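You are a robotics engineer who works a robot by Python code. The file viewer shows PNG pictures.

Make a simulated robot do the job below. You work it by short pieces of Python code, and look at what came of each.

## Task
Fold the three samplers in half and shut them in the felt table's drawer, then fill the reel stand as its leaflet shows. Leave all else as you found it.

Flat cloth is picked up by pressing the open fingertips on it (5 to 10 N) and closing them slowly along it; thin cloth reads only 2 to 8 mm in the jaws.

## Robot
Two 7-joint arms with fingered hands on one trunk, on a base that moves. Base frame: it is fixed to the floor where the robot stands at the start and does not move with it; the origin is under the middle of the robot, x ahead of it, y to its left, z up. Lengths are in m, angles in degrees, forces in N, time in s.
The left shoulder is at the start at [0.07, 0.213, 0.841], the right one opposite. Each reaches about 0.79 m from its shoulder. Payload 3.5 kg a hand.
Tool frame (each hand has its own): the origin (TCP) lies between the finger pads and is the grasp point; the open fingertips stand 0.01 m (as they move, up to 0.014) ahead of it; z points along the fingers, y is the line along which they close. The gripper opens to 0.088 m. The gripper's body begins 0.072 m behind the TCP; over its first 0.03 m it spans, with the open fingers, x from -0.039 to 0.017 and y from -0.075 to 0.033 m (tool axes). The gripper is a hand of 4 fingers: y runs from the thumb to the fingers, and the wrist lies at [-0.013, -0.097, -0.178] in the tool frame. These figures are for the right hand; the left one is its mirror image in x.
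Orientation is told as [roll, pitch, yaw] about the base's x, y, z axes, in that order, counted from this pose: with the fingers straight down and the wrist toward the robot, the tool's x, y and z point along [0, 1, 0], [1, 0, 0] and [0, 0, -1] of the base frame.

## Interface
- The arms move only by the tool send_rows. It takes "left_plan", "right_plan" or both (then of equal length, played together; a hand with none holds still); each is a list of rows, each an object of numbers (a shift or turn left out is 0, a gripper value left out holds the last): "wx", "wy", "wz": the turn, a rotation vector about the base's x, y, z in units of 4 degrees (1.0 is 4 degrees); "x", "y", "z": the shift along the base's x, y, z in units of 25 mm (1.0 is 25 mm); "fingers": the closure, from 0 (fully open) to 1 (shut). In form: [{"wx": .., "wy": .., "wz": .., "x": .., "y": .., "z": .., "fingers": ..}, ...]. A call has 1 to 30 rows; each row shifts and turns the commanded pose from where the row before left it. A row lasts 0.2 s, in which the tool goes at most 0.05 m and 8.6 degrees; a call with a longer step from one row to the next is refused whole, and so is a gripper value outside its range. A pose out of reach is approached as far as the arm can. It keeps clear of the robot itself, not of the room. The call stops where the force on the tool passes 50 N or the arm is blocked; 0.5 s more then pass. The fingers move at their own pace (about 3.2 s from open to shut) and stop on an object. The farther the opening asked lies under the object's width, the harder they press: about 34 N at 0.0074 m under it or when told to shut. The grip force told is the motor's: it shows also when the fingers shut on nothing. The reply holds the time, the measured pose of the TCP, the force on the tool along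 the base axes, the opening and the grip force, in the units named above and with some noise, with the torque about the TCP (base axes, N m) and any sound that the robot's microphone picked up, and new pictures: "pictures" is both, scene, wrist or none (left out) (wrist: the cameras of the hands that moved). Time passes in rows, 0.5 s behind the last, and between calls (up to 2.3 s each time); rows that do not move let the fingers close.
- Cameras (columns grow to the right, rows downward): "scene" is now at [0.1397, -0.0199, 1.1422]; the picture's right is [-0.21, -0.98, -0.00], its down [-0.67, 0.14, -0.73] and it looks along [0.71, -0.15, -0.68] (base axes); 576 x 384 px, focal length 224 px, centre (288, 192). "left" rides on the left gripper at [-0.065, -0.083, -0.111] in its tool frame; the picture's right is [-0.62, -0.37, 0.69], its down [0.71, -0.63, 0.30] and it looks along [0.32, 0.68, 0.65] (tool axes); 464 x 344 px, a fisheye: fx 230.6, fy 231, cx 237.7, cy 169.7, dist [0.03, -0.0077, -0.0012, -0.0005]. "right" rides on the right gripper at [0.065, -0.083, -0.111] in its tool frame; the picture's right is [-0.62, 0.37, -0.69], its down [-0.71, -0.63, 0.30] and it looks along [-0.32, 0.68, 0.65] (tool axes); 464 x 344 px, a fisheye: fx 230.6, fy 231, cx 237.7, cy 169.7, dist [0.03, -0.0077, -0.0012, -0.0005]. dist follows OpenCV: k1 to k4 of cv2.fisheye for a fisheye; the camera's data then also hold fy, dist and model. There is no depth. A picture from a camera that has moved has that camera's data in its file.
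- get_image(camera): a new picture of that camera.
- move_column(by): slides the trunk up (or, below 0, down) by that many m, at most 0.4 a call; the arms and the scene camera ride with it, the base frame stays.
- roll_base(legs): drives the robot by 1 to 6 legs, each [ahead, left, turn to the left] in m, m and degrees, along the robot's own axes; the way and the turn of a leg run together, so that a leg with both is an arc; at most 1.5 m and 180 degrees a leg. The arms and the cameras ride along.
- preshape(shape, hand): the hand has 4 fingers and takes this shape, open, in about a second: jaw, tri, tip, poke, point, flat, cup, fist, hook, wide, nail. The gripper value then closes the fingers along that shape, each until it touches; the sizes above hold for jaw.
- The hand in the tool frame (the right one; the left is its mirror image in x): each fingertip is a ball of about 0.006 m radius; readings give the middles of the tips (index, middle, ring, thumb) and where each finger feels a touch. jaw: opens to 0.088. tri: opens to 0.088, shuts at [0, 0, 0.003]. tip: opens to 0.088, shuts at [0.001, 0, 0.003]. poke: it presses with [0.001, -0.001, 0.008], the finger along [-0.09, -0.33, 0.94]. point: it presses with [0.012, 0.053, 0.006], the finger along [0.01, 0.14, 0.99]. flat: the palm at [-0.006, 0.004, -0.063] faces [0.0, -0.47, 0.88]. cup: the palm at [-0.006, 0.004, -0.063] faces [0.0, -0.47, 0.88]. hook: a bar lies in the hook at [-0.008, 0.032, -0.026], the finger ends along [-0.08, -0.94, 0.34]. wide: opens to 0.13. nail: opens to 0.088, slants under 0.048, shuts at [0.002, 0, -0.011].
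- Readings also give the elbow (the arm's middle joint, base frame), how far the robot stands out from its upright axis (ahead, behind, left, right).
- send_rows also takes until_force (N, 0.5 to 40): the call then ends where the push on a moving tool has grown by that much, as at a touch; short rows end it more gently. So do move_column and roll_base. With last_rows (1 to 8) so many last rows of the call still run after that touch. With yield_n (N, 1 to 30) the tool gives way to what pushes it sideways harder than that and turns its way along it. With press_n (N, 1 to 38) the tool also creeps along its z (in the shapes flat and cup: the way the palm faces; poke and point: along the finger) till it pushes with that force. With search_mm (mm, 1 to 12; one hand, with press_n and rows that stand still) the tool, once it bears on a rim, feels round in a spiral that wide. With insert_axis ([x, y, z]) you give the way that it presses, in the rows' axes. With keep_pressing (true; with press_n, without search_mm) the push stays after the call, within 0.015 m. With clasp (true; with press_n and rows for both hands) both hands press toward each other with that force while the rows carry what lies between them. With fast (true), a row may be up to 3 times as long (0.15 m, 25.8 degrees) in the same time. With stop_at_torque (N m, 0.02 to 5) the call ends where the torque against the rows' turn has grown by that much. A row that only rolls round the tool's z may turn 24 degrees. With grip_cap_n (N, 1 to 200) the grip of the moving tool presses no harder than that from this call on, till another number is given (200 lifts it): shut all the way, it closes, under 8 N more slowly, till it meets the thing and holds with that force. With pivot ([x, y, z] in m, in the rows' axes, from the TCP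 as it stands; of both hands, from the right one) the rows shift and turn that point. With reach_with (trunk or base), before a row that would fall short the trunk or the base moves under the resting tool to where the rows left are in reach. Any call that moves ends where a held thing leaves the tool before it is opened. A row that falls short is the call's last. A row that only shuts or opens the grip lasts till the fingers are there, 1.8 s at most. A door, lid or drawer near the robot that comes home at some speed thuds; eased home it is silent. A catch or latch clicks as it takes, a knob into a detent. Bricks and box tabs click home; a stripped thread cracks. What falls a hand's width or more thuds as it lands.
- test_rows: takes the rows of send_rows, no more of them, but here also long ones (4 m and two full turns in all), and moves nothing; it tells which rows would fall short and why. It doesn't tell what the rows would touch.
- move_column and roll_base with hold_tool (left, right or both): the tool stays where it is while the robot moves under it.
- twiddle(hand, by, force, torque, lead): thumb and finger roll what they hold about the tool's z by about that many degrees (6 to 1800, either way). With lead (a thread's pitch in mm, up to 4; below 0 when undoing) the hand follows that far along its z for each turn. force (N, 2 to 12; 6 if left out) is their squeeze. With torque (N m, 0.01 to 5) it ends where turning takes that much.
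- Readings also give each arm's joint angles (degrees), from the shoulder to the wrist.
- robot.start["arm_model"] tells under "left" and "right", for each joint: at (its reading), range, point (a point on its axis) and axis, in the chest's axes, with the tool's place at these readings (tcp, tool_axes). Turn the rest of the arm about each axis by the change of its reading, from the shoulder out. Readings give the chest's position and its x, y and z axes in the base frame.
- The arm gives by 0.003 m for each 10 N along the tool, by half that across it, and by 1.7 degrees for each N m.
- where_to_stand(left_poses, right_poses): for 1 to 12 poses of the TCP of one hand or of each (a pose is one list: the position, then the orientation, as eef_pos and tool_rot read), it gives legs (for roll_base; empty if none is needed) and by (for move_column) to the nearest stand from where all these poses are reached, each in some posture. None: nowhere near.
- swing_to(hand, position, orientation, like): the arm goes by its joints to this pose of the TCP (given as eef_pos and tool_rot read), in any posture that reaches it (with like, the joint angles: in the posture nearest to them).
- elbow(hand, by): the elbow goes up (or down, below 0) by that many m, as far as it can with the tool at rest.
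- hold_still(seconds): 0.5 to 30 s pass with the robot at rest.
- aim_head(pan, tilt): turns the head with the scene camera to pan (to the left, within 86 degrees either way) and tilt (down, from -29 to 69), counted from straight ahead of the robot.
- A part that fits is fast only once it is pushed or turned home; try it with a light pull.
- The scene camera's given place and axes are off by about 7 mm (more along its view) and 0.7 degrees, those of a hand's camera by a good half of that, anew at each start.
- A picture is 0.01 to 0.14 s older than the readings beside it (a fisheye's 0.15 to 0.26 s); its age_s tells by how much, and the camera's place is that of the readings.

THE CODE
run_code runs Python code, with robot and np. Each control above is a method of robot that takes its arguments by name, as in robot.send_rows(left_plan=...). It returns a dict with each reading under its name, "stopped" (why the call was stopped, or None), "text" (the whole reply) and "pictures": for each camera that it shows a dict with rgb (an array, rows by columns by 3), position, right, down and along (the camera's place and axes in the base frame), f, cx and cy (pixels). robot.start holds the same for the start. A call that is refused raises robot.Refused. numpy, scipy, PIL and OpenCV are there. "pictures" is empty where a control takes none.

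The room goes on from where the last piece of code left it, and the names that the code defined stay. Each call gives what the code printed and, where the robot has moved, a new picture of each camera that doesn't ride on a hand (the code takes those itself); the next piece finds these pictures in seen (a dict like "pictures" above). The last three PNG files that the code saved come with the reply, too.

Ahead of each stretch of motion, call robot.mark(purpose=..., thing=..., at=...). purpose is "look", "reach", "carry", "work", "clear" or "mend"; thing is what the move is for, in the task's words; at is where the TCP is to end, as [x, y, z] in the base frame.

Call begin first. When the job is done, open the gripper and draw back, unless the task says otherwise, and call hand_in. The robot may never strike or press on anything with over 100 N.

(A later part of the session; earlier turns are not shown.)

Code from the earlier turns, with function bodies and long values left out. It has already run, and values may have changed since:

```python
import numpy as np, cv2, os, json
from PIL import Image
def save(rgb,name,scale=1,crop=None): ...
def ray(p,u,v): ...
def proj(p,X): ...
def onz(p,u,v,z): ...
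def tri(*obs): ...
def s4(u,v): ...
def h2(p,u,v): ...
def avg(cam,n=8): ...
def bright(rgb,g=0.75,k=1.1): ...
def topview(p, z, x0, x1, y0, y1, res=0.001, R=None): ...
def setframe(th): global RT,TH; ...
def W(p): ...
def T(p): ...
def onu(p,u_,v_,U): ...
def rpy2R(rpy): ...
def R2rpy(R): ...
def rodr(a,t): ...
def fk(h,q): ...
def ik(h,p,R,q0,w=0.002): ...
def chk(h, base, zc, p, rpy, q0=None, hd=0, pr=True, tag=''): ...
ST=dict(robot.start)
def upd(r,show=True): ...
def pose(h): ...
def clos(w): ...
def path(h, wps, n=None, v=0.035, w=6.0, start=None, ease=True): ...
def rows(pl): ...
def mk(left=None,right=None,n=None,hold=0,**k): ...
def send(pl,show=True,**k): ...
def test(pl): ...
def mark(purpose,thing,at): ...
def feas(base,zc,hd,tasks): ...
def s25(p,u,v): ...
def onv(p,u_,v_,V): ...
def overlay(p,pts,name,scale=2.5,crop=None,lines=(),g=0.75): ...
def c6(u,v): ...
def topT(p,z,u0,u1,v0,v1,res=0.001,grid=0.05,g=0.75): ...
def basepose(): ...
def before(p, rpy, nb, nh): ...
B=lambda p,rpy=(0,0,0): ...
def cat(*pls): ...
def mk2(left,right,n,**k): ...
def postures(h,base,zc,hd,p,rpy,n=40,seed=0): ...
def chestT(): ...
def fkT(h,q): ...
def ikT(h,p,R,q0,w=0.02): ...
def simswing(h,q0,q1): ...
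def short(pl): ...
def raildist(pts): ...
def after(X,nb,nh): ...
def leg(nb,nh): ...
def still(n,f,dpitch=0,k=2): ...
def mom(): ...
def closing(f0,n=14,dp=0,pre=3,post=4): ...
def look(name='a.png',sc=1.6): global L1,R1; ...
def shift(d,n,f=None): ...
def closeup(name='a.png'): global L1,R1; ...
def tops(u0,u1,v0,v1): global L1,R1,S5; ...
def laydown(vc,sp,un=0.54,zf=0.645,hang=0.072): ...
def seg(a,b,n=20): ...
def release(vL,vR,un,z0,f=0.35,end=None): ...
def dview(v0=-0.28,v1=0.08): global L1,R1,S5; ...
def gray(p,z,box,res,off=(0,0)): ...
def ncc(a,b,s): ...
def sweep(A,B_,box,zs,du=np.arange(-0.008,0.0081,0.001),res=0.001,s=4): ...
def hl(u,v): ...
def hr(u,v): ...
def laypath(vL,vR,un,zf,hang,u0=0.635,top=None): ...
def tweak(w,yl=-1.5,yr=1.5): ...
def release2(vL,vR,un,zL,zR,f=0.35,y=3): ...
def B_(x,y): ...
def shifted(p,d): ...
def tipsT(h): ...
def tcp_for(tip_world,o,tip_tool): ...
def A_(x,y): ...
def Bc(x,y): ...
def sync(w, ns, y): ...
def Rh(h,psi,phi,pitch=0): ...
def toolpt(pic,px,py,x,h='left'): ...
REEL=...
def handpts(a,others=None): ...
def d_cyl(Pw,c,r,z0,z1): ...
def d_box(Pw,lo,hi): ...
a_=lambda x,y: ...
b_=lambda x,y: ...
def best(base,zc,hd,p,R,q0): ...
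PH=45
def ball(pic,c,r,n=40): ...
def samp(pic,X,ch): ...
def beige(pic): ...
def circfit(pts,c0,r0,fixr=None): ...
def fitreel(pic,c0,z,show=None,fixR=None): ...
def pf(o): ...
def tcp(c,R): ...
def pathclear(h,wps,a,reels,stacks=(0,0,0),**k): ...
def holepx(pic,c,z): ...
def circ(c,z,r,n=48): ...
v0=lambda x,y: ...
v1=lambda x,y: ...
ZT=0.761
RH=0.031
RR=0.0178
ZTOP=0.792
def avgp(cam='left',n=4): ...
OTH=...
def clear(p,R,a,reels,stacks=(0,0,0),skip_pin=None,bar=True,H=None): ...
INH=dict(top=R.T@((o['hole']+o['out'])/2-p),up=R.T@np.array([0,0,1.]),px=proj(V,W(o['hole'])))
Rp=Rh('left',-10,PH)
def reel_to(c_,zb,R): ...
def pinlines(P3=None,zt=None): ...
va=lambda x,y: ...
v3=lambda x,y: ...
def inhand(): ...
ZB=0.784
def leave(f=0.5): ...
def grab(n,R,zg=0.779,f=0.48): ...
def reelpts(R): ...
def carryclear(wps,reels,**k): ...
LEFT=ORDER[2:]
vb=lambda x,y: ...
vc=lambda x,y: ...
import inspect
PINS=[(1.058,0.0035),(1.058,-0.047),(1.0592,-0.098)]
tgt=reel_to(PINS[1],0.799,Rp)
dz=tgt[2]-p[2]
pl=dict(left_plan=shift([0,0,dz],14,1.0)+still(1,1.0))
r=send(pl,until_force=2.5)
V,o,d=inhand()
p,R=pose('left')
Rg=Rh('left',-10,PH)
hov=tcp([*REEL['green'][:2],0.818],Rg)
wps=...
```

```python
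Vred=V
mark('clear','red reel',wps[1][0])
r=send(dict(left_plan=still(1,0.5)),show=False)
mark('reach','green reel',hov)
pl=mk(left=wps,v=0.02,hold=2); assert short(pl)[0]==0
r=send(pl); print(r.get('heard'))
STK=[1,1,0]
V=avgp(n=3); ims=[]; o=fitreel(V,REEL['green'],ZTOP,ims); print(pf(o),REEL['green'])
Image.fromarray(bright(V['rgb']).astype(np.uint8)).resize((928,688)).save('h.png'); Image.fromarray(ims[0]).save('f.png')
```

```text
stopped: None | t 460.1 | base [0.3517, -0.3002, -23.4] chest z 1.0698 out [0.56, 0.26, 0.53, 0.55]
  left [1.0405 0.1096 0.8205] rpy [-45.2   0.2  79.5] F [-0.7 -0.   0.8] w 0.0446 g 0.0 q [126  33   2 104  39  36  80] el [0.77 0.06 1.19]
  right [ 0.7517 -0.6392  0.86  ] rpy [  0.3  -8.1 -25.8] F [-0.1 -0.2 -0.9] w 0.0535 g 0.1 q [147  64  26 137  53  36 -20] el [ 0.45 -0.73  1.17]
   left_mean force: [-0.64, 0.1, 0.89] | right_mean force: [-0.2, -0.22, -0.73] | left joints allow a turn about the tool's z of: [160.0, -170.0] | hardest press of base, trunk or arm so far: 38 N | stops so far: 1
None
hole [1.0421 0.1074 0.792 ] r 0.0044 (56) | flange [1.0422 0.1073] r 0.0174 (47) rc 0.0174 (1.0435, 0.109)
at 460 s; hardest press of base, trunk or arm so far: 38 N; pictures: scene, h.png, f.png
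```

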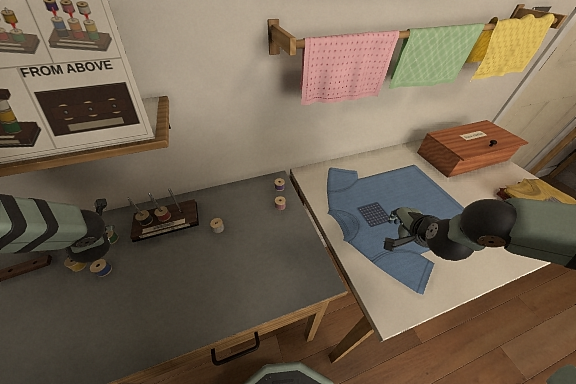

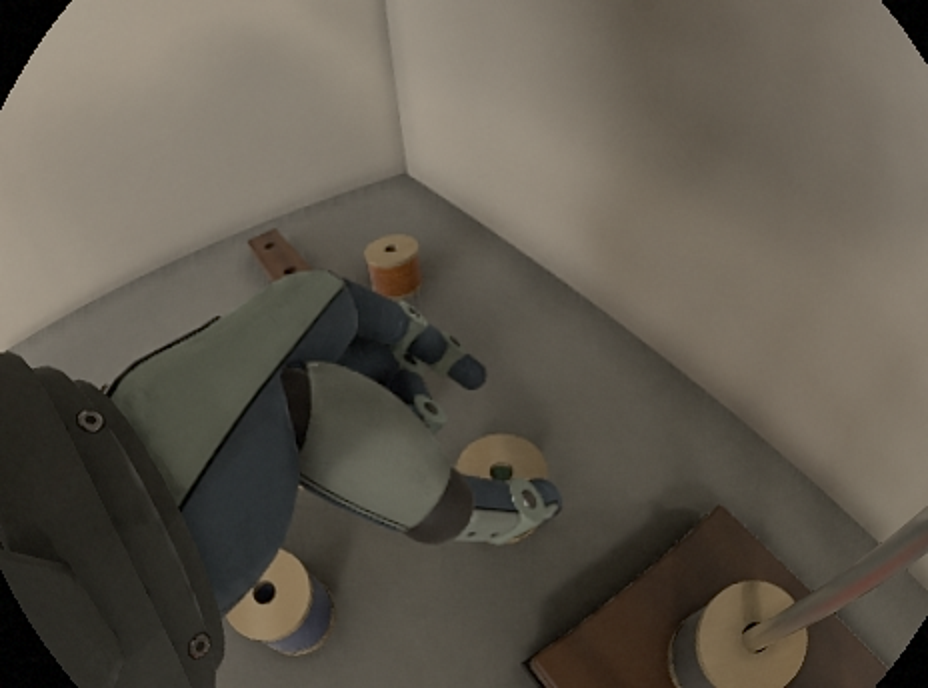

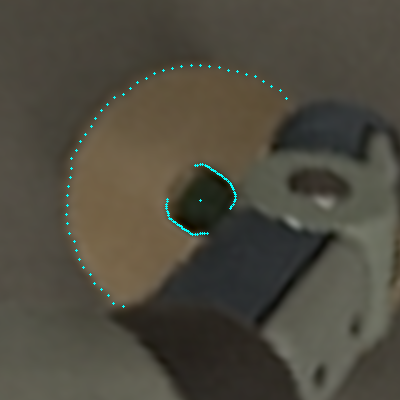

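```python
REEL['green']=tuple((o['hole'][:2]+o['out'][:2])/2)
ob=fitreel(V,REEL['blue'],ZTOP); print('blue',pf(ob))
others=[n for n in LEFT if n!='green']
c=clear(tcp([*REEL['green'],0.779],Rg),Rg,0.028,others,STK); print(c)
assert c[0]>0.006
mark('reach','green reel',tcp([*REEL['green'],0.779],Rg))
V=grab('green',Rg); LEFT=others
p,R=pose('left')
hp=reel_to(PINS[2],0.901,Rp)
wps=[(p+[-0.003,0,0.03],R,1.0),(np.array([1.018,0.075,0.885]),Rp,1.0),(np.array([1.012,-0.0,0.912]),Rp,1.0),(np.array([1.025,-0.075,0.921]),Rp,1.0),(hp,Rp,1.0)]
print(hp,carryclear(wps,LEFT,v=0.025))
pl=mk(left=wps,v=0.025,hold=2); print(len(pl['left_plan']),short(pl)[0])
Image.fromarray(bright(V['rgb']).astype(np.uint8)).resize((928,688)).save('h.png')
```

```text
blue hole [0.9438 0.1082 0.792 ] r 0.0045 (79) | flange [0.9439 0.1081] r 0.0175 (19) rc 0.0175
(0.0126827517602136, 'yellow', 0.012353553390593302)
green w 0.0268 g 7.7 hole [1.0418 0.1062 0.7913] r 0.0044 (87) | flange [1.0417 0.1058] r 0.0175 (48) rc 0.0174 tips mid [1.0427 0.1068 0.7788] top in tool [-0.0087 -0.0016 -0.0055]
[ 1.0573 -0.096   0.922 ] (0.00719349753775064, 'pin2', 14, 16)
18 0
at 463 s; hardest press of base, trunk or arm so far: 38 N; pictures: scene, h.png
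```

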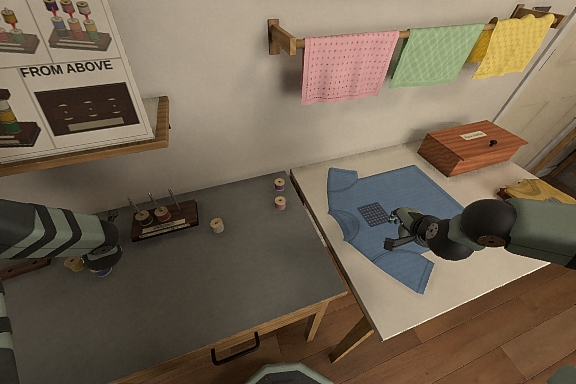

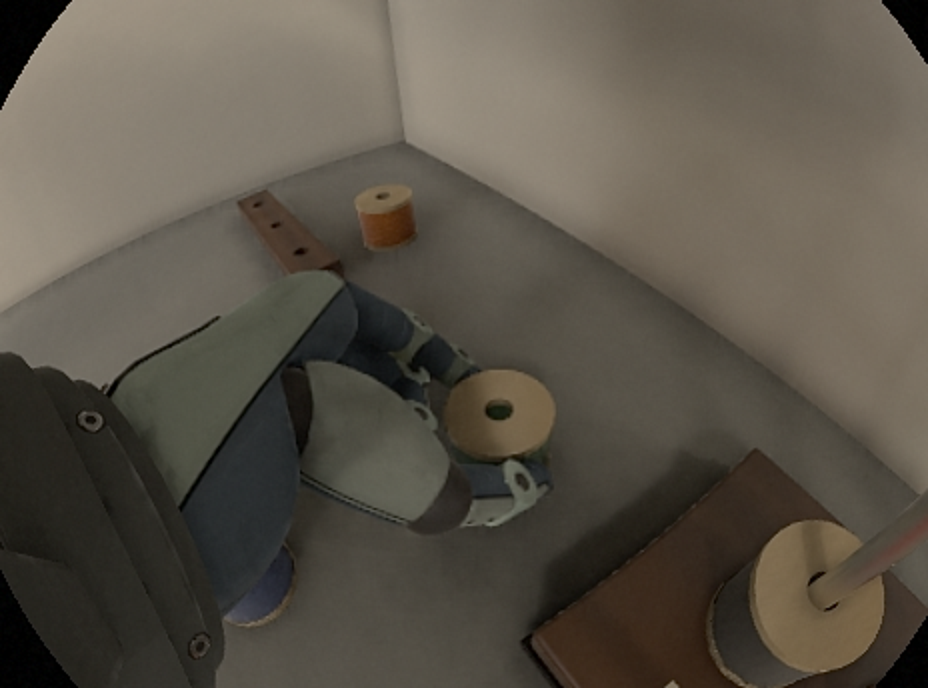

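```python
Vgreen=V
REEL['blue']=(0.9438,0.1078)
mark('carry','green reel onto the right pin',reel_to(PINS[2],0.80,Rp))
r=send(pl); assert not r['stopped']
V,o,d=inhand(); print(pf(o),d)
Vh=V
P=[[*PINS[i],z] for i in range(3) for z in (0.896,0.85,0.815)]
Image.fromarray(bright(V['rgb']).astype(np.uint8)).resize((928,688)).save('h.png')
```

```text
stopped: None | t 466.9 | base [0.3517, -0.3002, -23.4] chest z 1.0694 out [0.62, 0.26, 0.33, 0.55]
  left [ 1.0576 -0.0971  0.922 ] rpy [-44.7   0.   79.9] F [-0.9 -0.1  0.5] w 0.0272 g 8.3 q [130   4  23  98  63   8  98] el [ 0.75 -0.09  1.24]
  right [ 0.7517 -0.6403  0.8596] rpy [  0.3  -8.1 -25.8] F [-0.3 -0.1 -0.9] w 0.0535 g 0.0 q [147  64  26 137  53  36 -20] el [ 0.45 -0.73  1.17]
   left_mean force: [-0.58, 0.07, 0.71] | left_touch: [[-0.0002, 0.017, 0.0037], -, -, [-0.0007, -0.0179, 0.0029]] | right_mean force: [-0.27, -0.14, -0.84] | left joints allow a turn about the tool's z of: [80.0, -150.0] | hardest press of base, trunk or arm so far: 38 N | stops so far: 1
hole [ 1.0595 -0.099   0.932 ] r 0.0044 (90) | flange [ 1.0594 -0.0992] r 0.0176 (39) rc 0.0174 [-0.0001 -0.      0.    ]
at 467 s; hardest press of base, trunk or arm so far: 38 N; pictures: scene, h.png
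```

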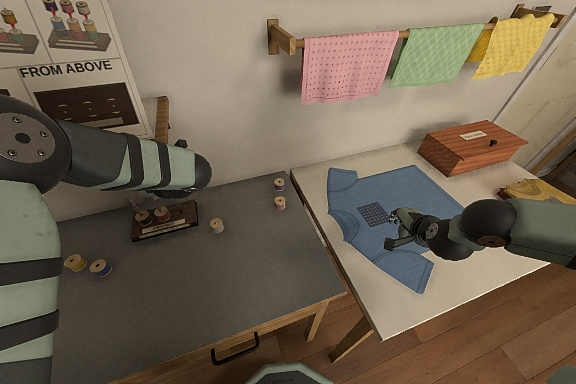

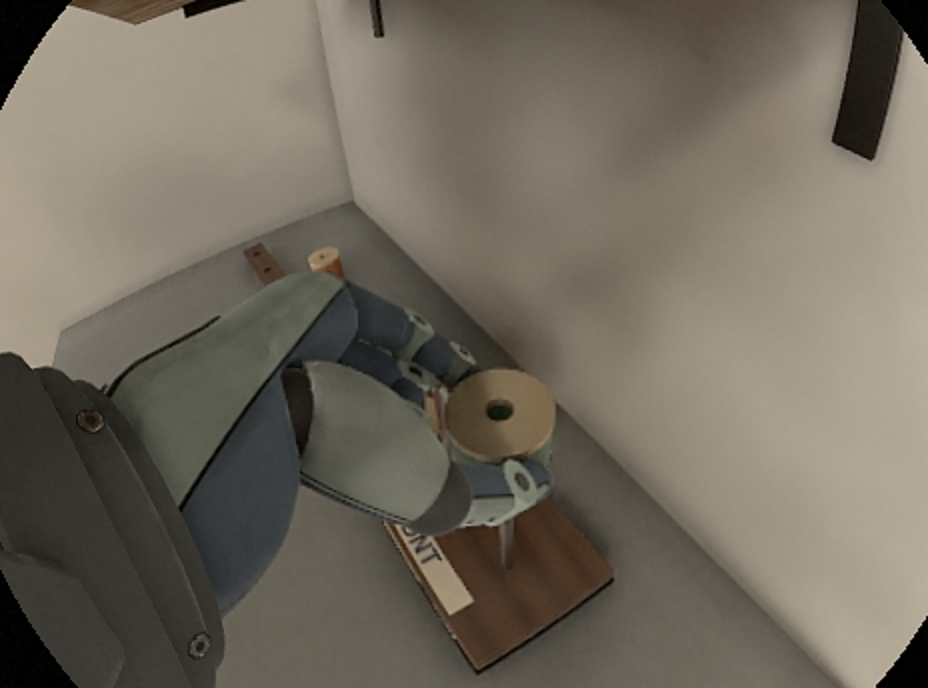

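```python
overlay(Vred,[],'a.png',scale=3.5,crop=(170,70,390,330),lines=pinlines())
overlay(Vh,[],'b.png',scale=4,crop=(190,160,330,330),lines=pinlines())
```

```text
at 467 s; hardest press of base, trunk or arm so far: 38 N; pictures: a.png, b.png
```

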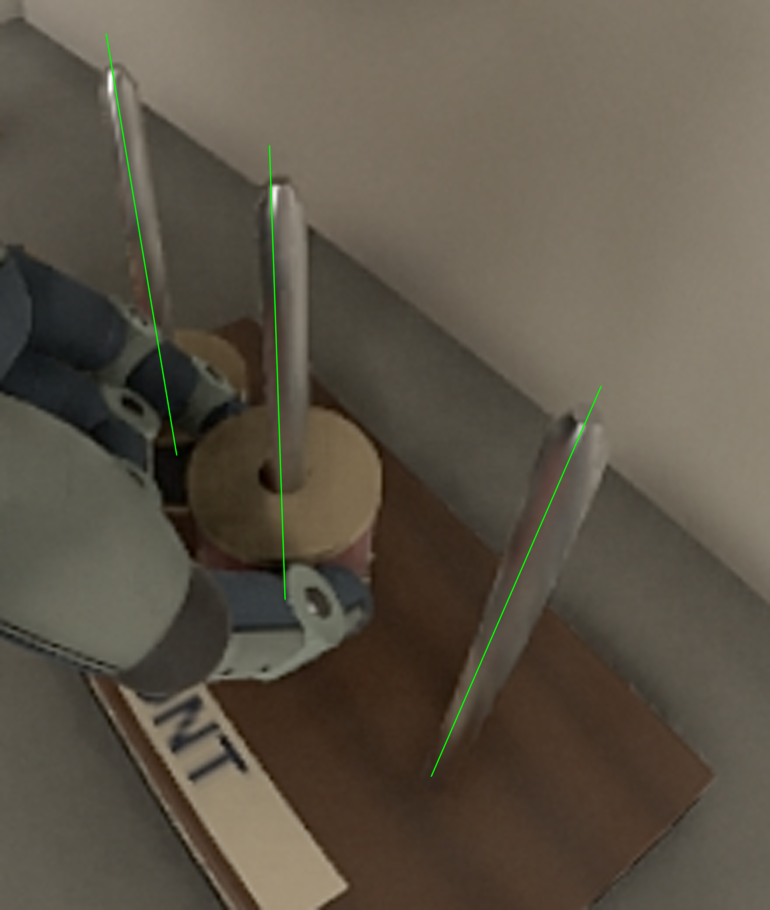

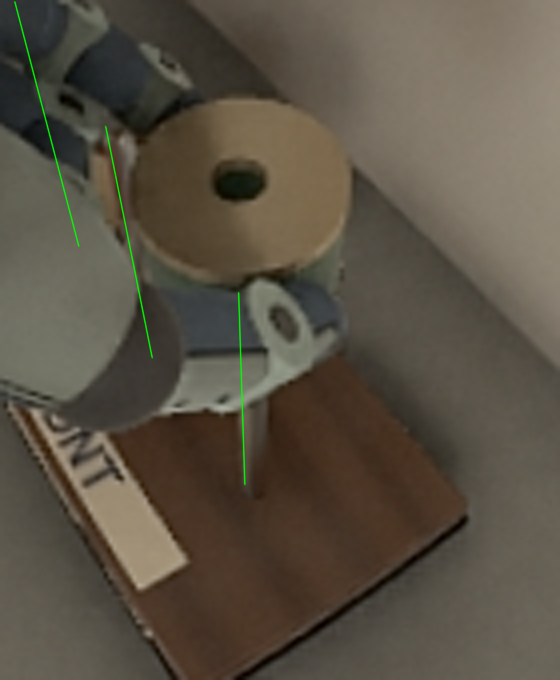

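```python
PINS=[(1.0593,0.0042),(1.0595,-0.048),(1.0603,-0.0997)]; ZP=0.894
def thread(i,zrel,d=np.zeros(3)):
    p0=reel_to(PINS[i],0.872,Rp)-[d[0],d[1],0]; p1=reel_to(PINS[i],0.895,Rp)-[d[0],d[1],0]
    p,R=pose('left')
    wps=([(p1,Rp,1.0)] if p[2]>p1[2]+0.002 else [])+[(p0,Rp,1.0)]
    if zrel<0.870: wps.append((reel_to(PINS[i],zrel,Rp)-[d[0],d[1],0],Rp,1.0))
    pl=mk(left=wps,v=0.005,ease=False,hold=2); assert short(pl)[0]==0 and len(pl['left_plan'])<=30,len(pl['left_plan'])
    r=send(pl,show=False,until_force=2.2)
    V,o,dd=inhand(); p,R=pose('left')
    print('stopped',r['stopped'],'rows',len(pl['left_plan']),'F',np.round(T(r['left_ft_force']),1),'w',r['left_grip_width'],'tcp',np.round(p,4)); print(pf(o),np.round(dd,4))
    Image.fromarray(bright(V['rgb']).astype(np.uint8)).resize((928,688)).save('h.png')
    return r,V
r,V=thread(2,0.799)
```

```text
stopped None rows 23 F [-0.7 -0.1  0.8] w 0.0275 tcp [ 1.058  -0.098   0.8192]
hole [ 1.0598 -0.0996  0.8292] r 0.0046 (48) | flange [ 1.0597 -0.1001] r 0.0176 (42) rc 0.0174 [-0.0001  0.0002  0.    ]
at 472 s; hardest press of base, trunk or arm so far: 38 N; pictures: scene, h.png
```

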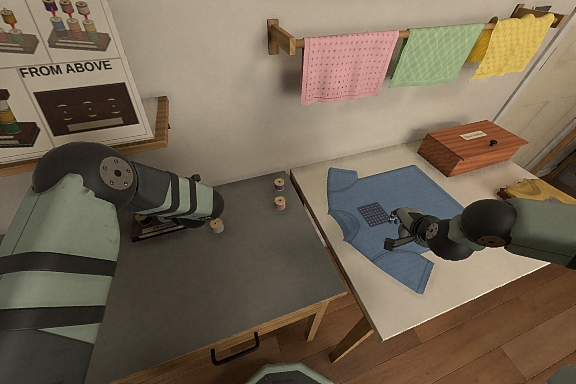

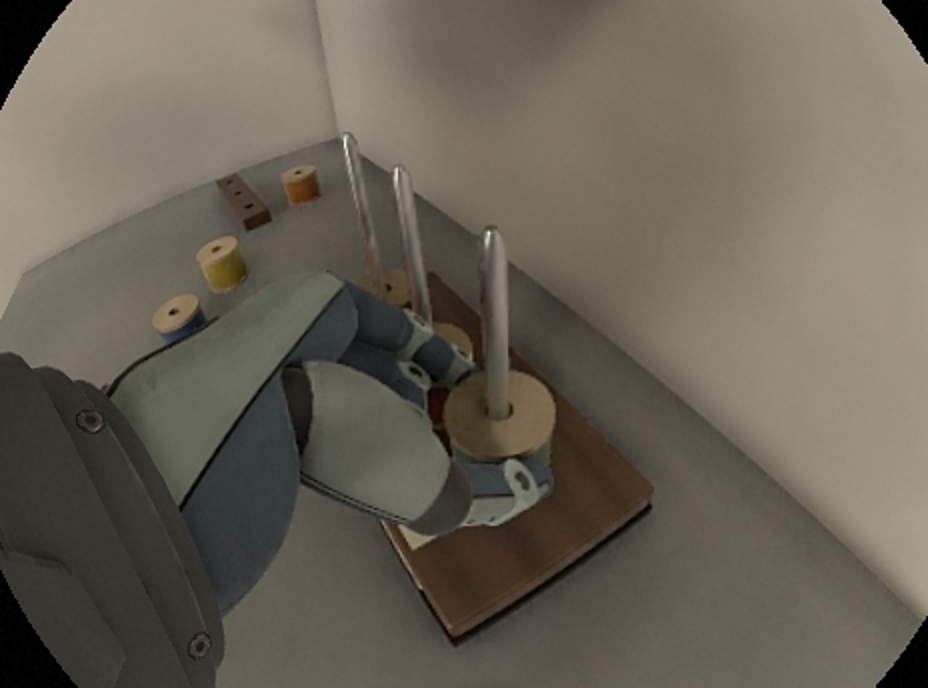

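```python
PINS[2]=(1.0598,-0.0994)
def next_pick(name,psi,mids,stk,thing_prev,v=0.024,minc=0.004,go=True):
    global STK
    p,R=pose('left'); Rg=Rh('left',psi,PH); hov=tcp([*REEL[name][:2],0.818],Rg)
    wps=[(p-R[:,2]*0.028,R,0.5)]+[(np.array(m[0],float),Rh('left',m[1],PH),0.5) for m in mids]+[(hov,Rg,0.48)]
    _,L=path('left',wps,v=v); H=handpts(0.027,OTH); out=[clear(p_,R_,0.027,LEFT,stk,H=H) for p_,R_,f in L]
    print('hover',np.round(hov,4),[(round(o[0],3),o[1]) for o in out])
    g=clear(tcp([*REEL[name][:2],0.779],Rg),Rg,0.028,[n for n in LEFT if n!=name],stk); print('at grasp',g)
    pl=mk(left=wps,v=v,hold=2); s=short(pl)[0]; print('rows',len(pl['left_plan']),'short',s)
    if not go: return
    assert s==0 and min(o[0] for o in out)>minc
    mark('clear',thing_prev,wps[0][0])
    send(dict(left_plan=still(1,0.5)),show=False)
    mark('reach',name+' reel',hov)
    r=send(pl,show=False); assert not r['stopped'],r['stopped']; print('heard',r.get('heard'),'q',r['left_joint angles'])
    STK=list(stk)
    V=avgp(n=3); ims=[]; o=fitreel(V,REEL[name],ZTOP,ims); print(pf(o),REEL[name])
    Image.fromarray(bright(V['rgb']).astype(np.uint8)).resize((928,688)).save('h.png'); Image.fromarray(ims[0]).save('f.png')
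    return V,o,Rg
next_pick('blue',-25,[((1.005,-0.075,0.856),-10),((0.96,0.03,0.856),-18)],[1,1,1],'green reel',go=False)
```

```text
hover [0.9416 0.1088 0.8205] [(0.006, 'stack1'), (0.014, 'pin1'), (0.021, 'pin1'), (0.034, 'pin1'), (0.045, 'pin1'), (0.058, 'stack1'), (0.061, 'stack0'), (0.067, 'stack0'), (0.069, 'stand'), (0.065, 'blue'), (0.057, 'blue'), (0.047, 'blue'), (0.037, 'blue'), (0.027, 'blue'), (0.022, 'blue')]
at grasp (0.02308492905031305, 'yellow', 0.012353553390593302)
rows 17 short 0
at 472 s; hardest press of base, trunk or arm so far: 38 N; pictures: scene
```

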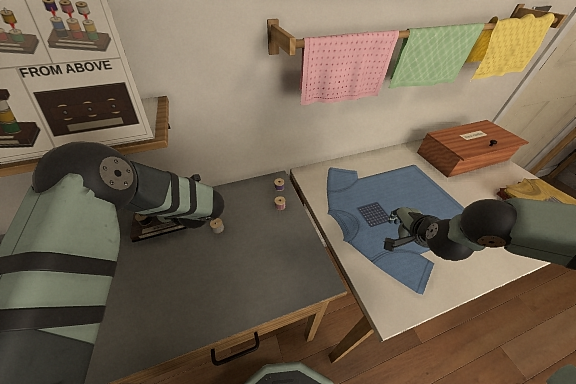

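```python
V,o,Rg=next_pick('blue',-25,[((1.005,-0.075,0.856),-10),((0.96,0.03,0.856),-18)],[1,1,1],'green reel')
```

```text
hover [0.9416 0.1088 0.8205] [(0.006, 'stack1'), (0.014, 'pin1'), (0.021, 'pin1'), (0.034, 'pin1'), (0.045, 'pin1'), (0.058, 'stack1'), (0.061, 'stack0'), (0.067, 'stack0'), (0.069, 'stand'), (0.065, 'blue'), (0.057, 'blue'), (0.047, 'blue'), (0.037, 'blue'), (0.027, 'blue'), (0.022, 'blue')]
at grasp (0.02308492905031305, 'yellow', 0.012353553390593302)
rows 17 short 0
heard None q [145.5, 46.2, -21.8, 127.0, 4.1, 53.5, 39.8]
hole [0.9412 0.108  0.792 ] r 0.0044 (71) | flange [0.9412 0.1081] r 0.0176 (45) rc 0.0176 (0.9438, 0.1078)
at 478 s; hardest press of base, trunk or arm so far: 38 N; pictures: scene, h.png, f.png
```

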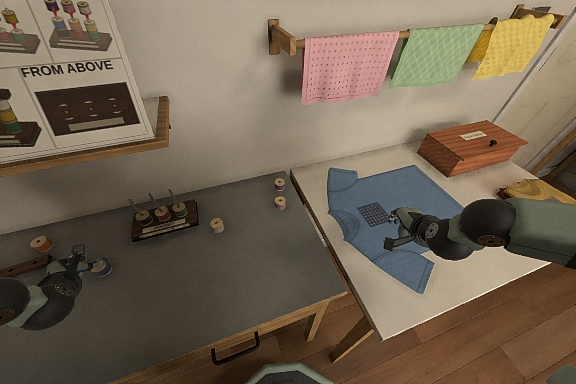

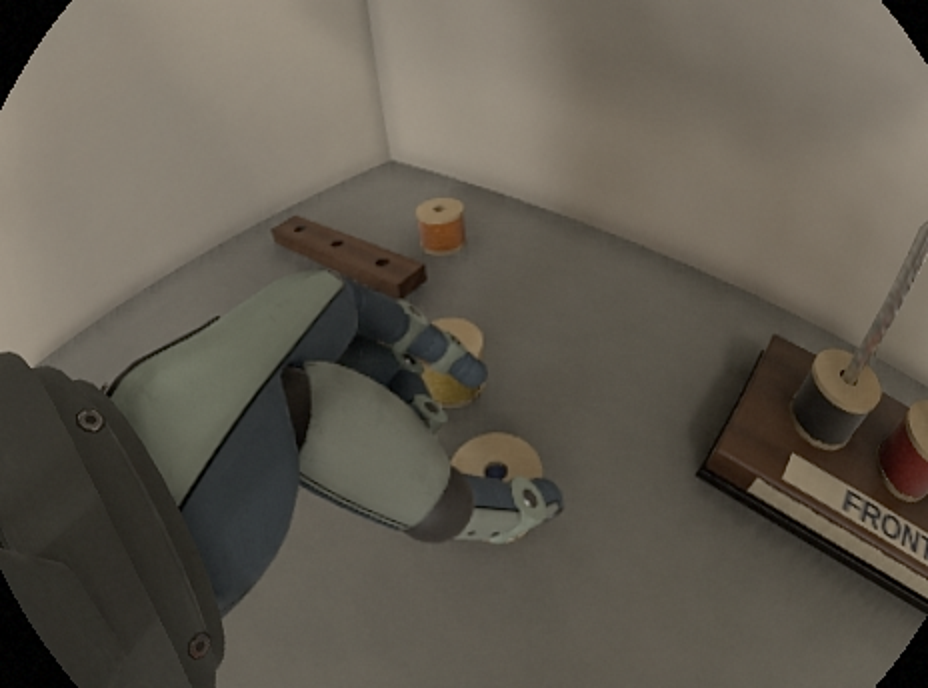

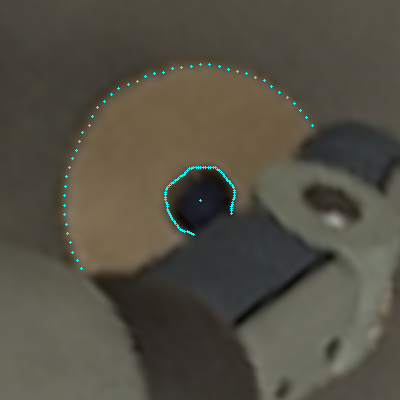

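```python
Vblue=V
def take(name,o,Rg):
    global LEFT
    REEL[name]=tuple((o['hole'][:2]+o['out'][:2])/2)
    others=[n for n in LEFT if n!=name]
    c=clear(tcp([*REEL[name],0.779],Rg),Rg,0.028,others,STK); print(c); assert c[0]>0.004
    mark('reach',name+' reel',tcp([*REEL[name],0.779],Rg))
    V=grab(name,Rg); LEFT=others
    return V
PN=['left','middle','right']
def carry(name,i,mids,v=0.025,minc=0.003,go=True,zb=0.900):
    p,R=pose('left'); hp=reel_to(PINS[i],zb,Rp)
    wps=[(p+[0,0,0.032],R,1.0)]+[(np.array(m[0],float),Rh('left',m[1],PH),1.0) for m in mids]+[(hp,Rp,1.0)]
    _,L=path('left',wps,v=v); H=np.r_[handpts(0.022,OTH),reelpts(L[0][1])]; out=[clear(p_,R_,0,LEFT,STK,H=H) for p_,R_,f in L]
    print('to',np.round(hp,4),[(round(o[0],3),o[1]) for o in out],'max z',max(l[0][2] for l in L))
    pl=mk(left=wps,v=v,hold=2); s=short(pl)[0]; print('rows',len(pl['left_plan']),'short',s)
    if not go: return
    assert s==0 and min(o[0] for o in out)>minc
    mark('carry',name+' reel onto the '+PN[i]+' pin',reel_to(PINS[i],ZB+RH*STK[i]+0.012,Rp))
    r=send(pl,show=False); assert not r['stopped'],r['stopped']
    V,o,d=inhand(); print('q',r['left_joint angles'],'F',np.round(T(r['left_ft_force']),1)); print(pf(o),np.round(d,4))
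    overlay(V,[],'h.png',scale=3.5,crop=(150,130,400,344),lines=pinlines()+[circ3(c_,ZB+RH*STK[j]) for j,c_ in enumerate(PINS) if STK[j]])
    return V,o,d
def circ3(c_,z,r=0.0174): a=np.linspace(0,2*np.pi,41); return np.c_[c_[0]+r*np.cos(a),c_[1]+r*np.sin(a),np.full(41,z)]
V=take('blue',o,Rg); Vblue2=V
V,o,d=carry('blue',0,[((0.975,0.075,0.875),-18),((1.022,0.03,0.916),-11)])
```

```text
(0.02459389607487386, 'yellow', 0.012353553390593302)
blue w 0.0295 g 8.4 hole [0.9399 0.1073 0.7926] r 0.0045 (90) | flange [0.9401 0.1071] r 0.0174 (52) rc 0.0175 tips mid [0.942  0.1081 0.7802] top in tool [-0.0086 -0.0015 -0.0071]
to [1.0585 0.0058 0.9199] [(0.031, 'yellow'), (0.035, 'yellow'), (0.045, 'yellow'), (0.057, 'yellow'), (0.064, 'stand'), (0.07, 'stand'), (0.067, 'shelf'), (0.048, 'shelf'), (0.03, 'shelf'), (0.019, 'shelf'), (0.006, 'pin0'), (0.009, 'pin0'), (0.015, 'shelf')] max z 0.9198813828046198
rows 15 short 0
q [135.4, 18.1, 13.6, 105.1, 55.6, 19.0, 90.6] F [-1.  -0.2  0.9]
hole [1.0588 0.0048 0.9313] r 0.0045 (89) | flange [1.0591 0.0048] r 0.0173 (24) rc 0.0175 [0.0003 0.0001 0.    ]
at 484 s; hardest press of base, trunk or arm so far: 38 N; pictures: scene, h.png
```

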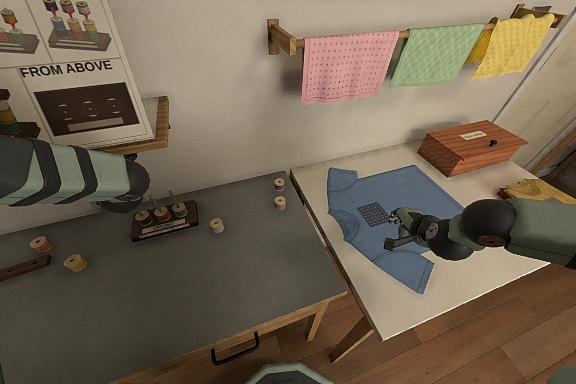

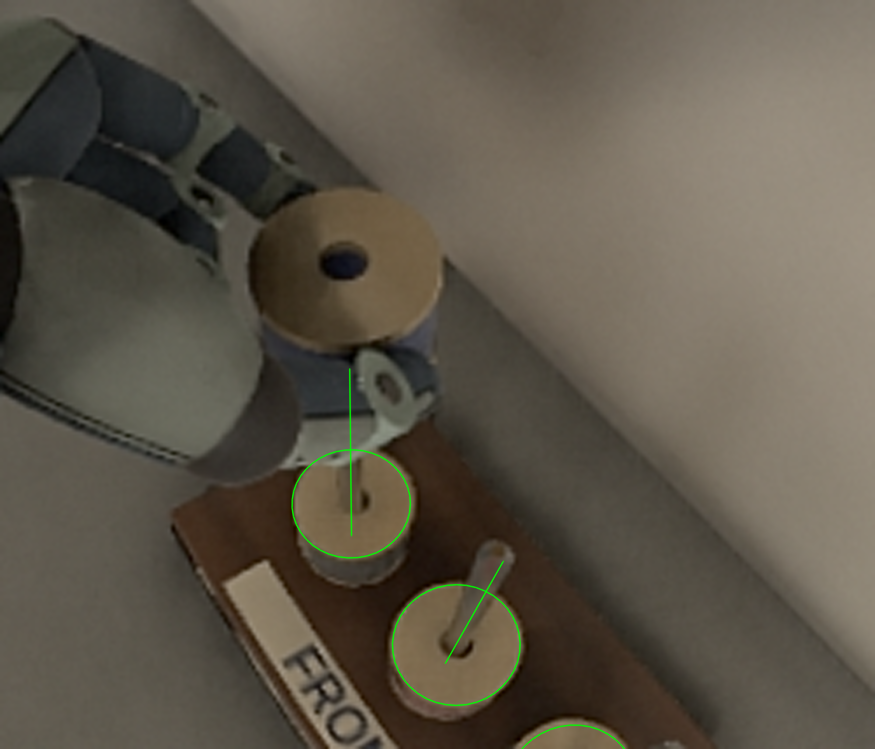

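```python
r,V=thread(0,ZB+RH+0.002,d)
next_pick('orange',-45,[((1.02,0.03,0.872),-12),((1.02,0.15,0.86),-30),((1.06,0.265,0.84),-44)],[2,1,1],'blue reel',go=False)
```

```text
stopped None rows 19 F [-0.8 -0.   0.7] w 0.0302 tcp [1.0583 0.0064 0.8366]
hole [1.0333 0.0241 0.8477] r 0.0052 (23) | flange [1.0275 0.0246] r 0.0224 (10) rc 0.0167 [-0.0287  0.0196  0.    ]
hover [1.0738 0.2822 0.8205] [(0.002, 'stack0'), (0.008, 'stack0'), (0.022, 'stack0'), (0.029, 'stack0'), (0.033, 'stack0'), (0.043, 'stack0'), (0.058, 'stack0'), (0.068, 'yellow'), (0.065, 'yellow'), (0.062, 'yellow'), (0.06, 'yellow'), (0.056, 'yellow'), (0.058, 'yellow'), (0.051, 'orange'), (0.046, 'orange'), (0.04, 'orange'), (0.029, 'orange'), (0.022, 'orange')]
at grasp (0.008863326567635447, 'bar', 0.012353553390593302)
rows 20 short 0
at 488 s; hardest press of base, trunk or arm so far: 38 N; pictures: scene, h.png
```

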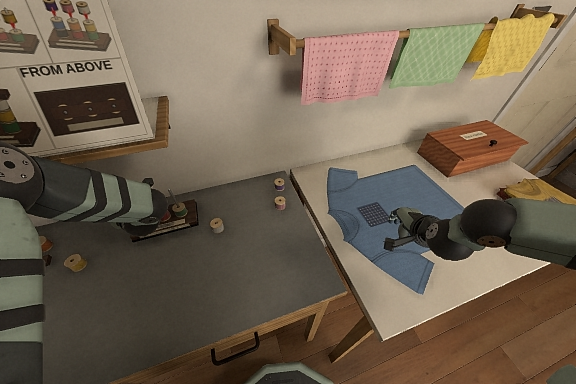

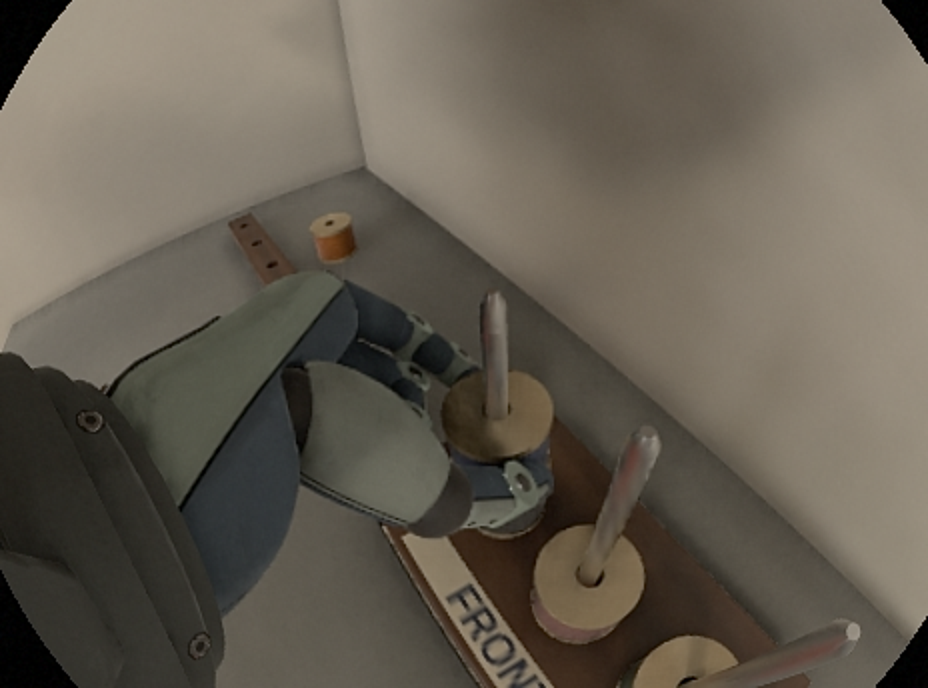

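```python
Vb3=V
def crop(V,box,s,name,g=0.75):
    x0,y0,x1,y1=box; im=bright(V['rgb'],g).astype(np.uint8)[y0:y1,x0:x1]; im=cv2.resize(im,None,fx=s,fy=s,interpolation=cv2.INTER_CUBIC); Image.fromarray(im).save(name)
crop(Vblue,(125,90,245,160),8,'a.png'); crop(Vblue2,(115,70,245,150),8,'b.png'); crop(Vgreen,(105,80,225,150),8,'c.png')
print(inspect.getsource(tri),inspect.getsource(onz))
```

```text
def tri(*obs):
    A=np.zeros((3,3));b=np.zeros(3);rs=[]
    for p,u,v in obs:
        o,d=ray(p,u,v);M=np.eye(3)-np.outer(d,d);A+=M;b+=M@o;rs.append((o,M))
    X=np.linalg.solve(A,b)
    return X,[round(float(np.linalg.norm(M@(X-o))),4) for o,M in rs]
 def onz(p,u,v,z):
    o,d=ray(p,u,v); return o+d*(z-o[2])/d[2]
at 488 s; hardest press of base, trunk or arm so far: 38 N; pictures: a.png, b.png, c.png
```

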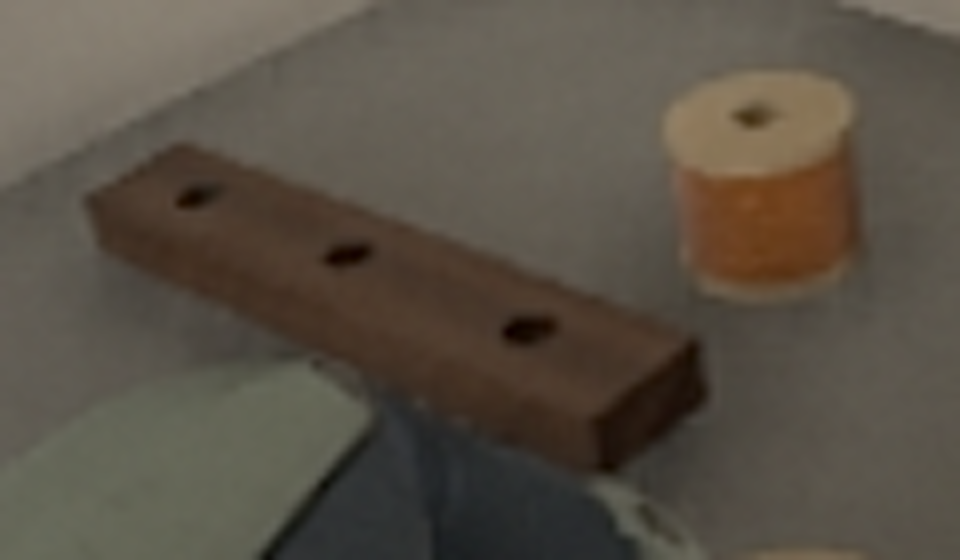

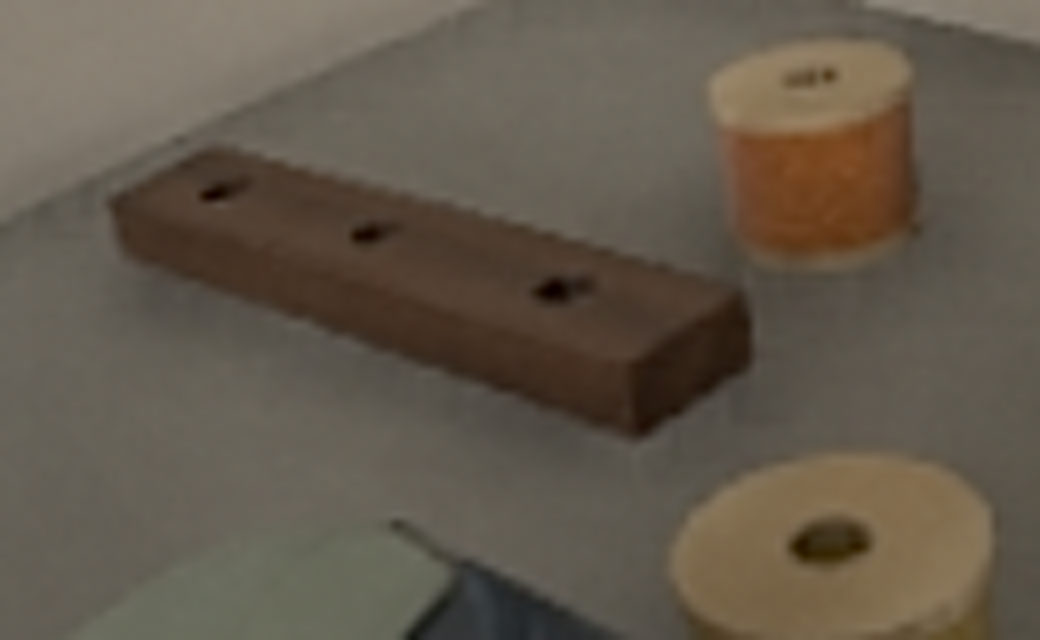

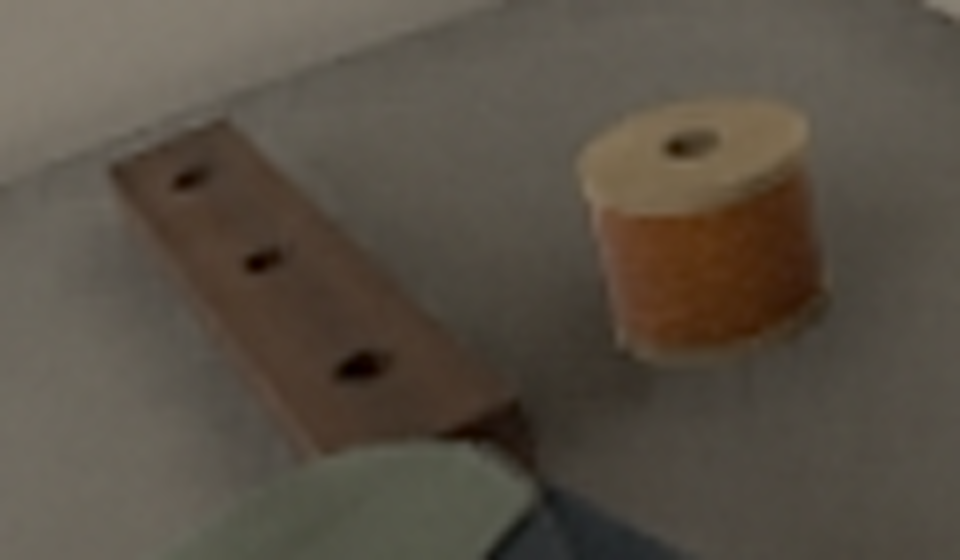

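```python
def px(box,s,x,y): return (box[0]+(x+.5)/s-.5, box[1]+(y+.5)/s-.5)
A_=(125,90);B_=(115,70);C_=(105,80)
F={'h1':[(197,196),(222,190),(189,180)],'h2':[(347,254),(371,233),(263,260)],'h3':[(529,329),(558,289),(362,366)],
   'farL':[(84,199),(108,203),(108,167)],'farR':[(183,142),(215,147),(229,118)],'nearR':[(698,338),(746,287),(520,398)],'nearL':[(592,417),(632,361),None],'nearLb':[(603,476),(637,437),None],'nearRb':[(709,395),(752,360),None],
   'orange':[(754,115),(811,77),(690,144)]}
for k,v in F.items():
    obs=[(V_,*px(b,8,*q)) for V_,b,q in zip((Vblue,Vblue2,Vgreen),(A_,B_,C_),v) if q]
    X,res=tri(*obs); print(k,np.round(T(X),4),res,[np.round(T(onz(*o_,0.776 if k[-1]!='b' else ZT))[:2],4) for o_ in obs] if k!='orange' else [np.round(T(onz(*o_,ZTOP))[:2],4) for o_ in obs])
```

```text
h1 [1.0031 0.383  0.7702] [0.0005, 0.0006, 0.001] [array([0.9995, 0.3728]), array([0.9981, 0.3703]), array([1.0025, 0.3653])]
h2 [1.0096 0.3326 0.7708] [0.0007, 0.0007, 0.0008] [array([1.0065, 0.3245]), array([1.0044, 0.323 ]), array([1.0088, 0.3192])]
h3 [1.0161 0.2825 0.771 ] [0.0007, 0.0009, 0.0006] [array([1.0127, 0.2754]), array([1.0109, 0.2752]), array([1.0152, 0.272 ])]
farL [0.9885 0.4121 0.7676] [0.0004, 0.0001, 0.0005] [array([0.9836, 0.3958]), array([0.9818, 0.3905]), array([0.9887, 0.3876])]
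farR [1.0159 0.4149 0.7676] [0.0004, 0.0003, 0.0007] [array([1.0096, 0.3984]), array([1.0079, 0.3932]), array([1.0144, 0.3897])]
nearR [1.0338 0.2567 0.7709] [0.0003, 0.0007, 0.0004] [array([1.029 , 0.2502]), array([1.0286, 0.2502]), array([1.0322, 0.2474])]
nearL [1.0045 0.248  0.7753] [0.0, 0.0] [array([1.0039, 0.2471]), array([1.0038, 0.2468])]
nearLb [1.0071 0.2536 0.7586] [0.0006, 0.0006] [array([1.0059, 0.2506]), array([1.0045, 0.2506])]
nearRb [1.0339 0.2572 0.7581] [0.0007, 0.0007] [array([1.032 , 0.2535]), array([1.0303, 0.2535])]
orange [1.0742 0.2838 0.7872] [0.0002, 0.0003, 0.0004] [array([1.0683, 0.277 ]), array([1.0667, 0.2749]), array([1.0706, 0.2727])]
at 488 s; hardest press of base, trunk or arm so far: 38 N; pictures: none, as the robot has not moved
```

```python
REEL['orange']=(1.0735,0.2805)
V,o,Rg=next_pick('orange',-47,[((1.02,0.03,0.872),-12),((1.02,0.15,0.86),-30),((1.06,0.265,0.84),-45)],[2,1,1],'blue reel',minc=0.001)
Vor=V
```

```text
hover [1.0718 0.2823 0.8205] [(0.002, 'stack0'), (0.008, 'stack0'), (0.022, 'stack0'), (0.029, 'stack0'), (0.033, 'stack0'), (0.043, 'stack0'), (0.058, 'stack0'), (0.068, 'yellow'), (0.065, 'yellow'), (0.062, 'yellow'), (0.06, 'yellow'), (0.057, 'yellow'), (0.058, 'yellow'), (0.052, 'orange'), (0.046, 'orange'), (0.04, 'orange'), (0.029, 'orange'), (0.022, 'orange')]
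at grasp (0.007431775680611747, 'bar', 0.012353553390593302)
rows 20 short 0
heard None q [115.4, 64.4, -8.0, 53.9, -28.4, -9.4, 18.3]
hole [1.075  0.2846 0.792 ] r 0.0045 (90) | flange [1.0752 0.2846] r 0.0175 (46) rc 0.0176 (1.0735, 0.2805)
at 495 s; hardest press of base, trunk or arm so far: 38 N; pictures: scene, h.png, f.png
```

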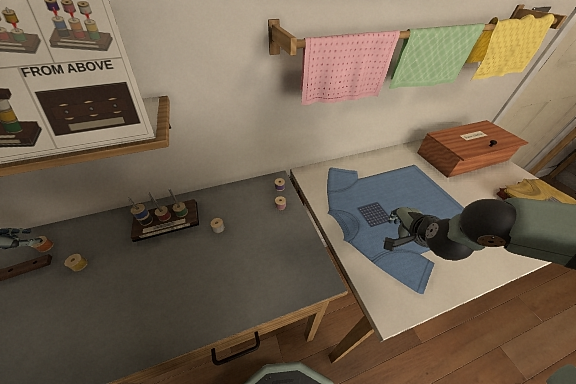

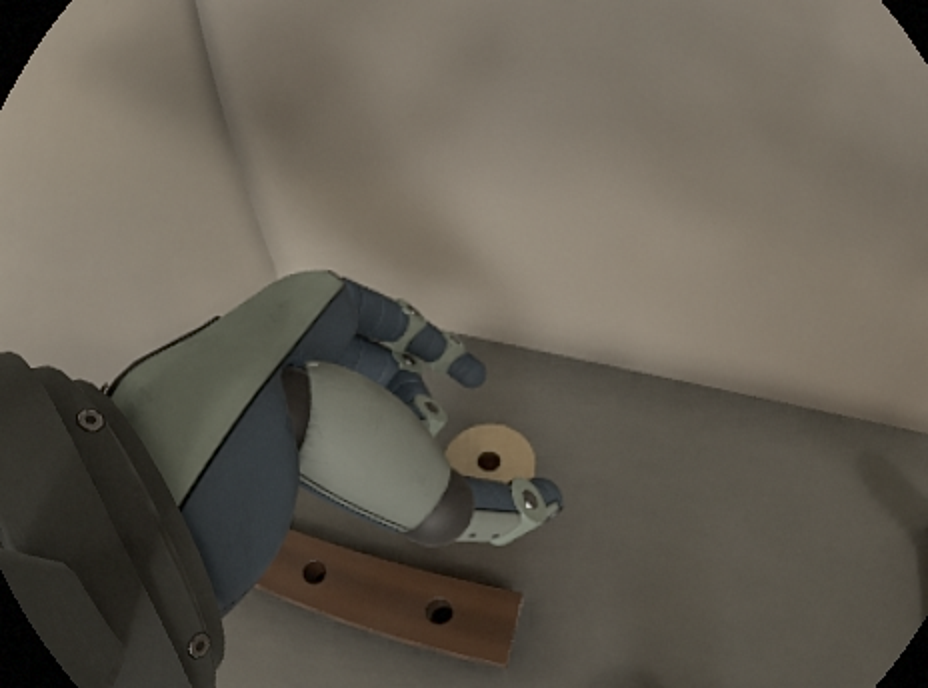

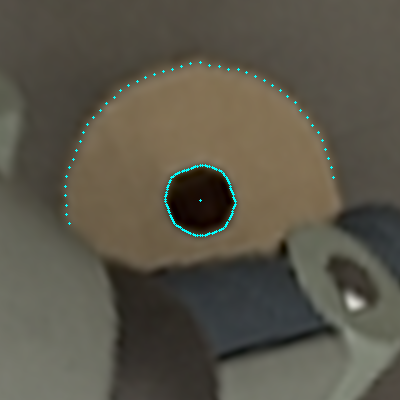

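```python
V=take('orange',o,Rg); Vor2=V
V,o,d=carry('orange',1,[((1.04,0.17,0.86),-32),((1.012,0.04,0.905),-14),((1.025,-0.03,0.919),-10)],v=0.028)
```

```text
(0.008376372811250418, 'bar', 0.012353553390593302)
orange w 0.0286 g 8.1 hole [1.0731 0.2851 0.7924] r 0.0044 (90) | flange [1.0731 0.285 ] r 0.0175 (52) rc 0.0175 tips mid [1.074  0.2848 0.7803] top in tool [-0.0082 -0.0014 -0.0066]
to [ 1.0586 -0.0464  0.9206] [(0.018, 'bar'), (0.025, 'bar'), (0.034, 'bar'), (0.04, 'bar'), (0.047, 'bar'), (0.056, 'yellow'), (0.051, 'yellow'), (0.056, 'yellow'), (0.065, 'shelf'), (0.057, 'shelf'), (0.05, 'shelf'), (0.043, 'shelf'), (0.037, 'shelf'), (0.03, 'shelf'), (0.023, 'pin0'), (0.017, 'shelf'), (0.012, 'pin1'), (0.007, 'pin1'), (0.006, 'bracket')] max z 0.9205827859621973
rows 21 short 0
q [132.5, 11.4, 19.2, 102.0, 60.5, 14.1, 95.4] F [-0.8 -0.2  0.5]
hole [ 1.0602 -0.048   0.9307] r 0.0045 (90) | flange [ 1.0605 -0.048 ] r 0.0173 (37) rc 0.0175 [-0.     -0.0006  0.    ]
at 503 s; hardest press of base, trunk or arm so far: 38 N; pictures: scene, h.png
```

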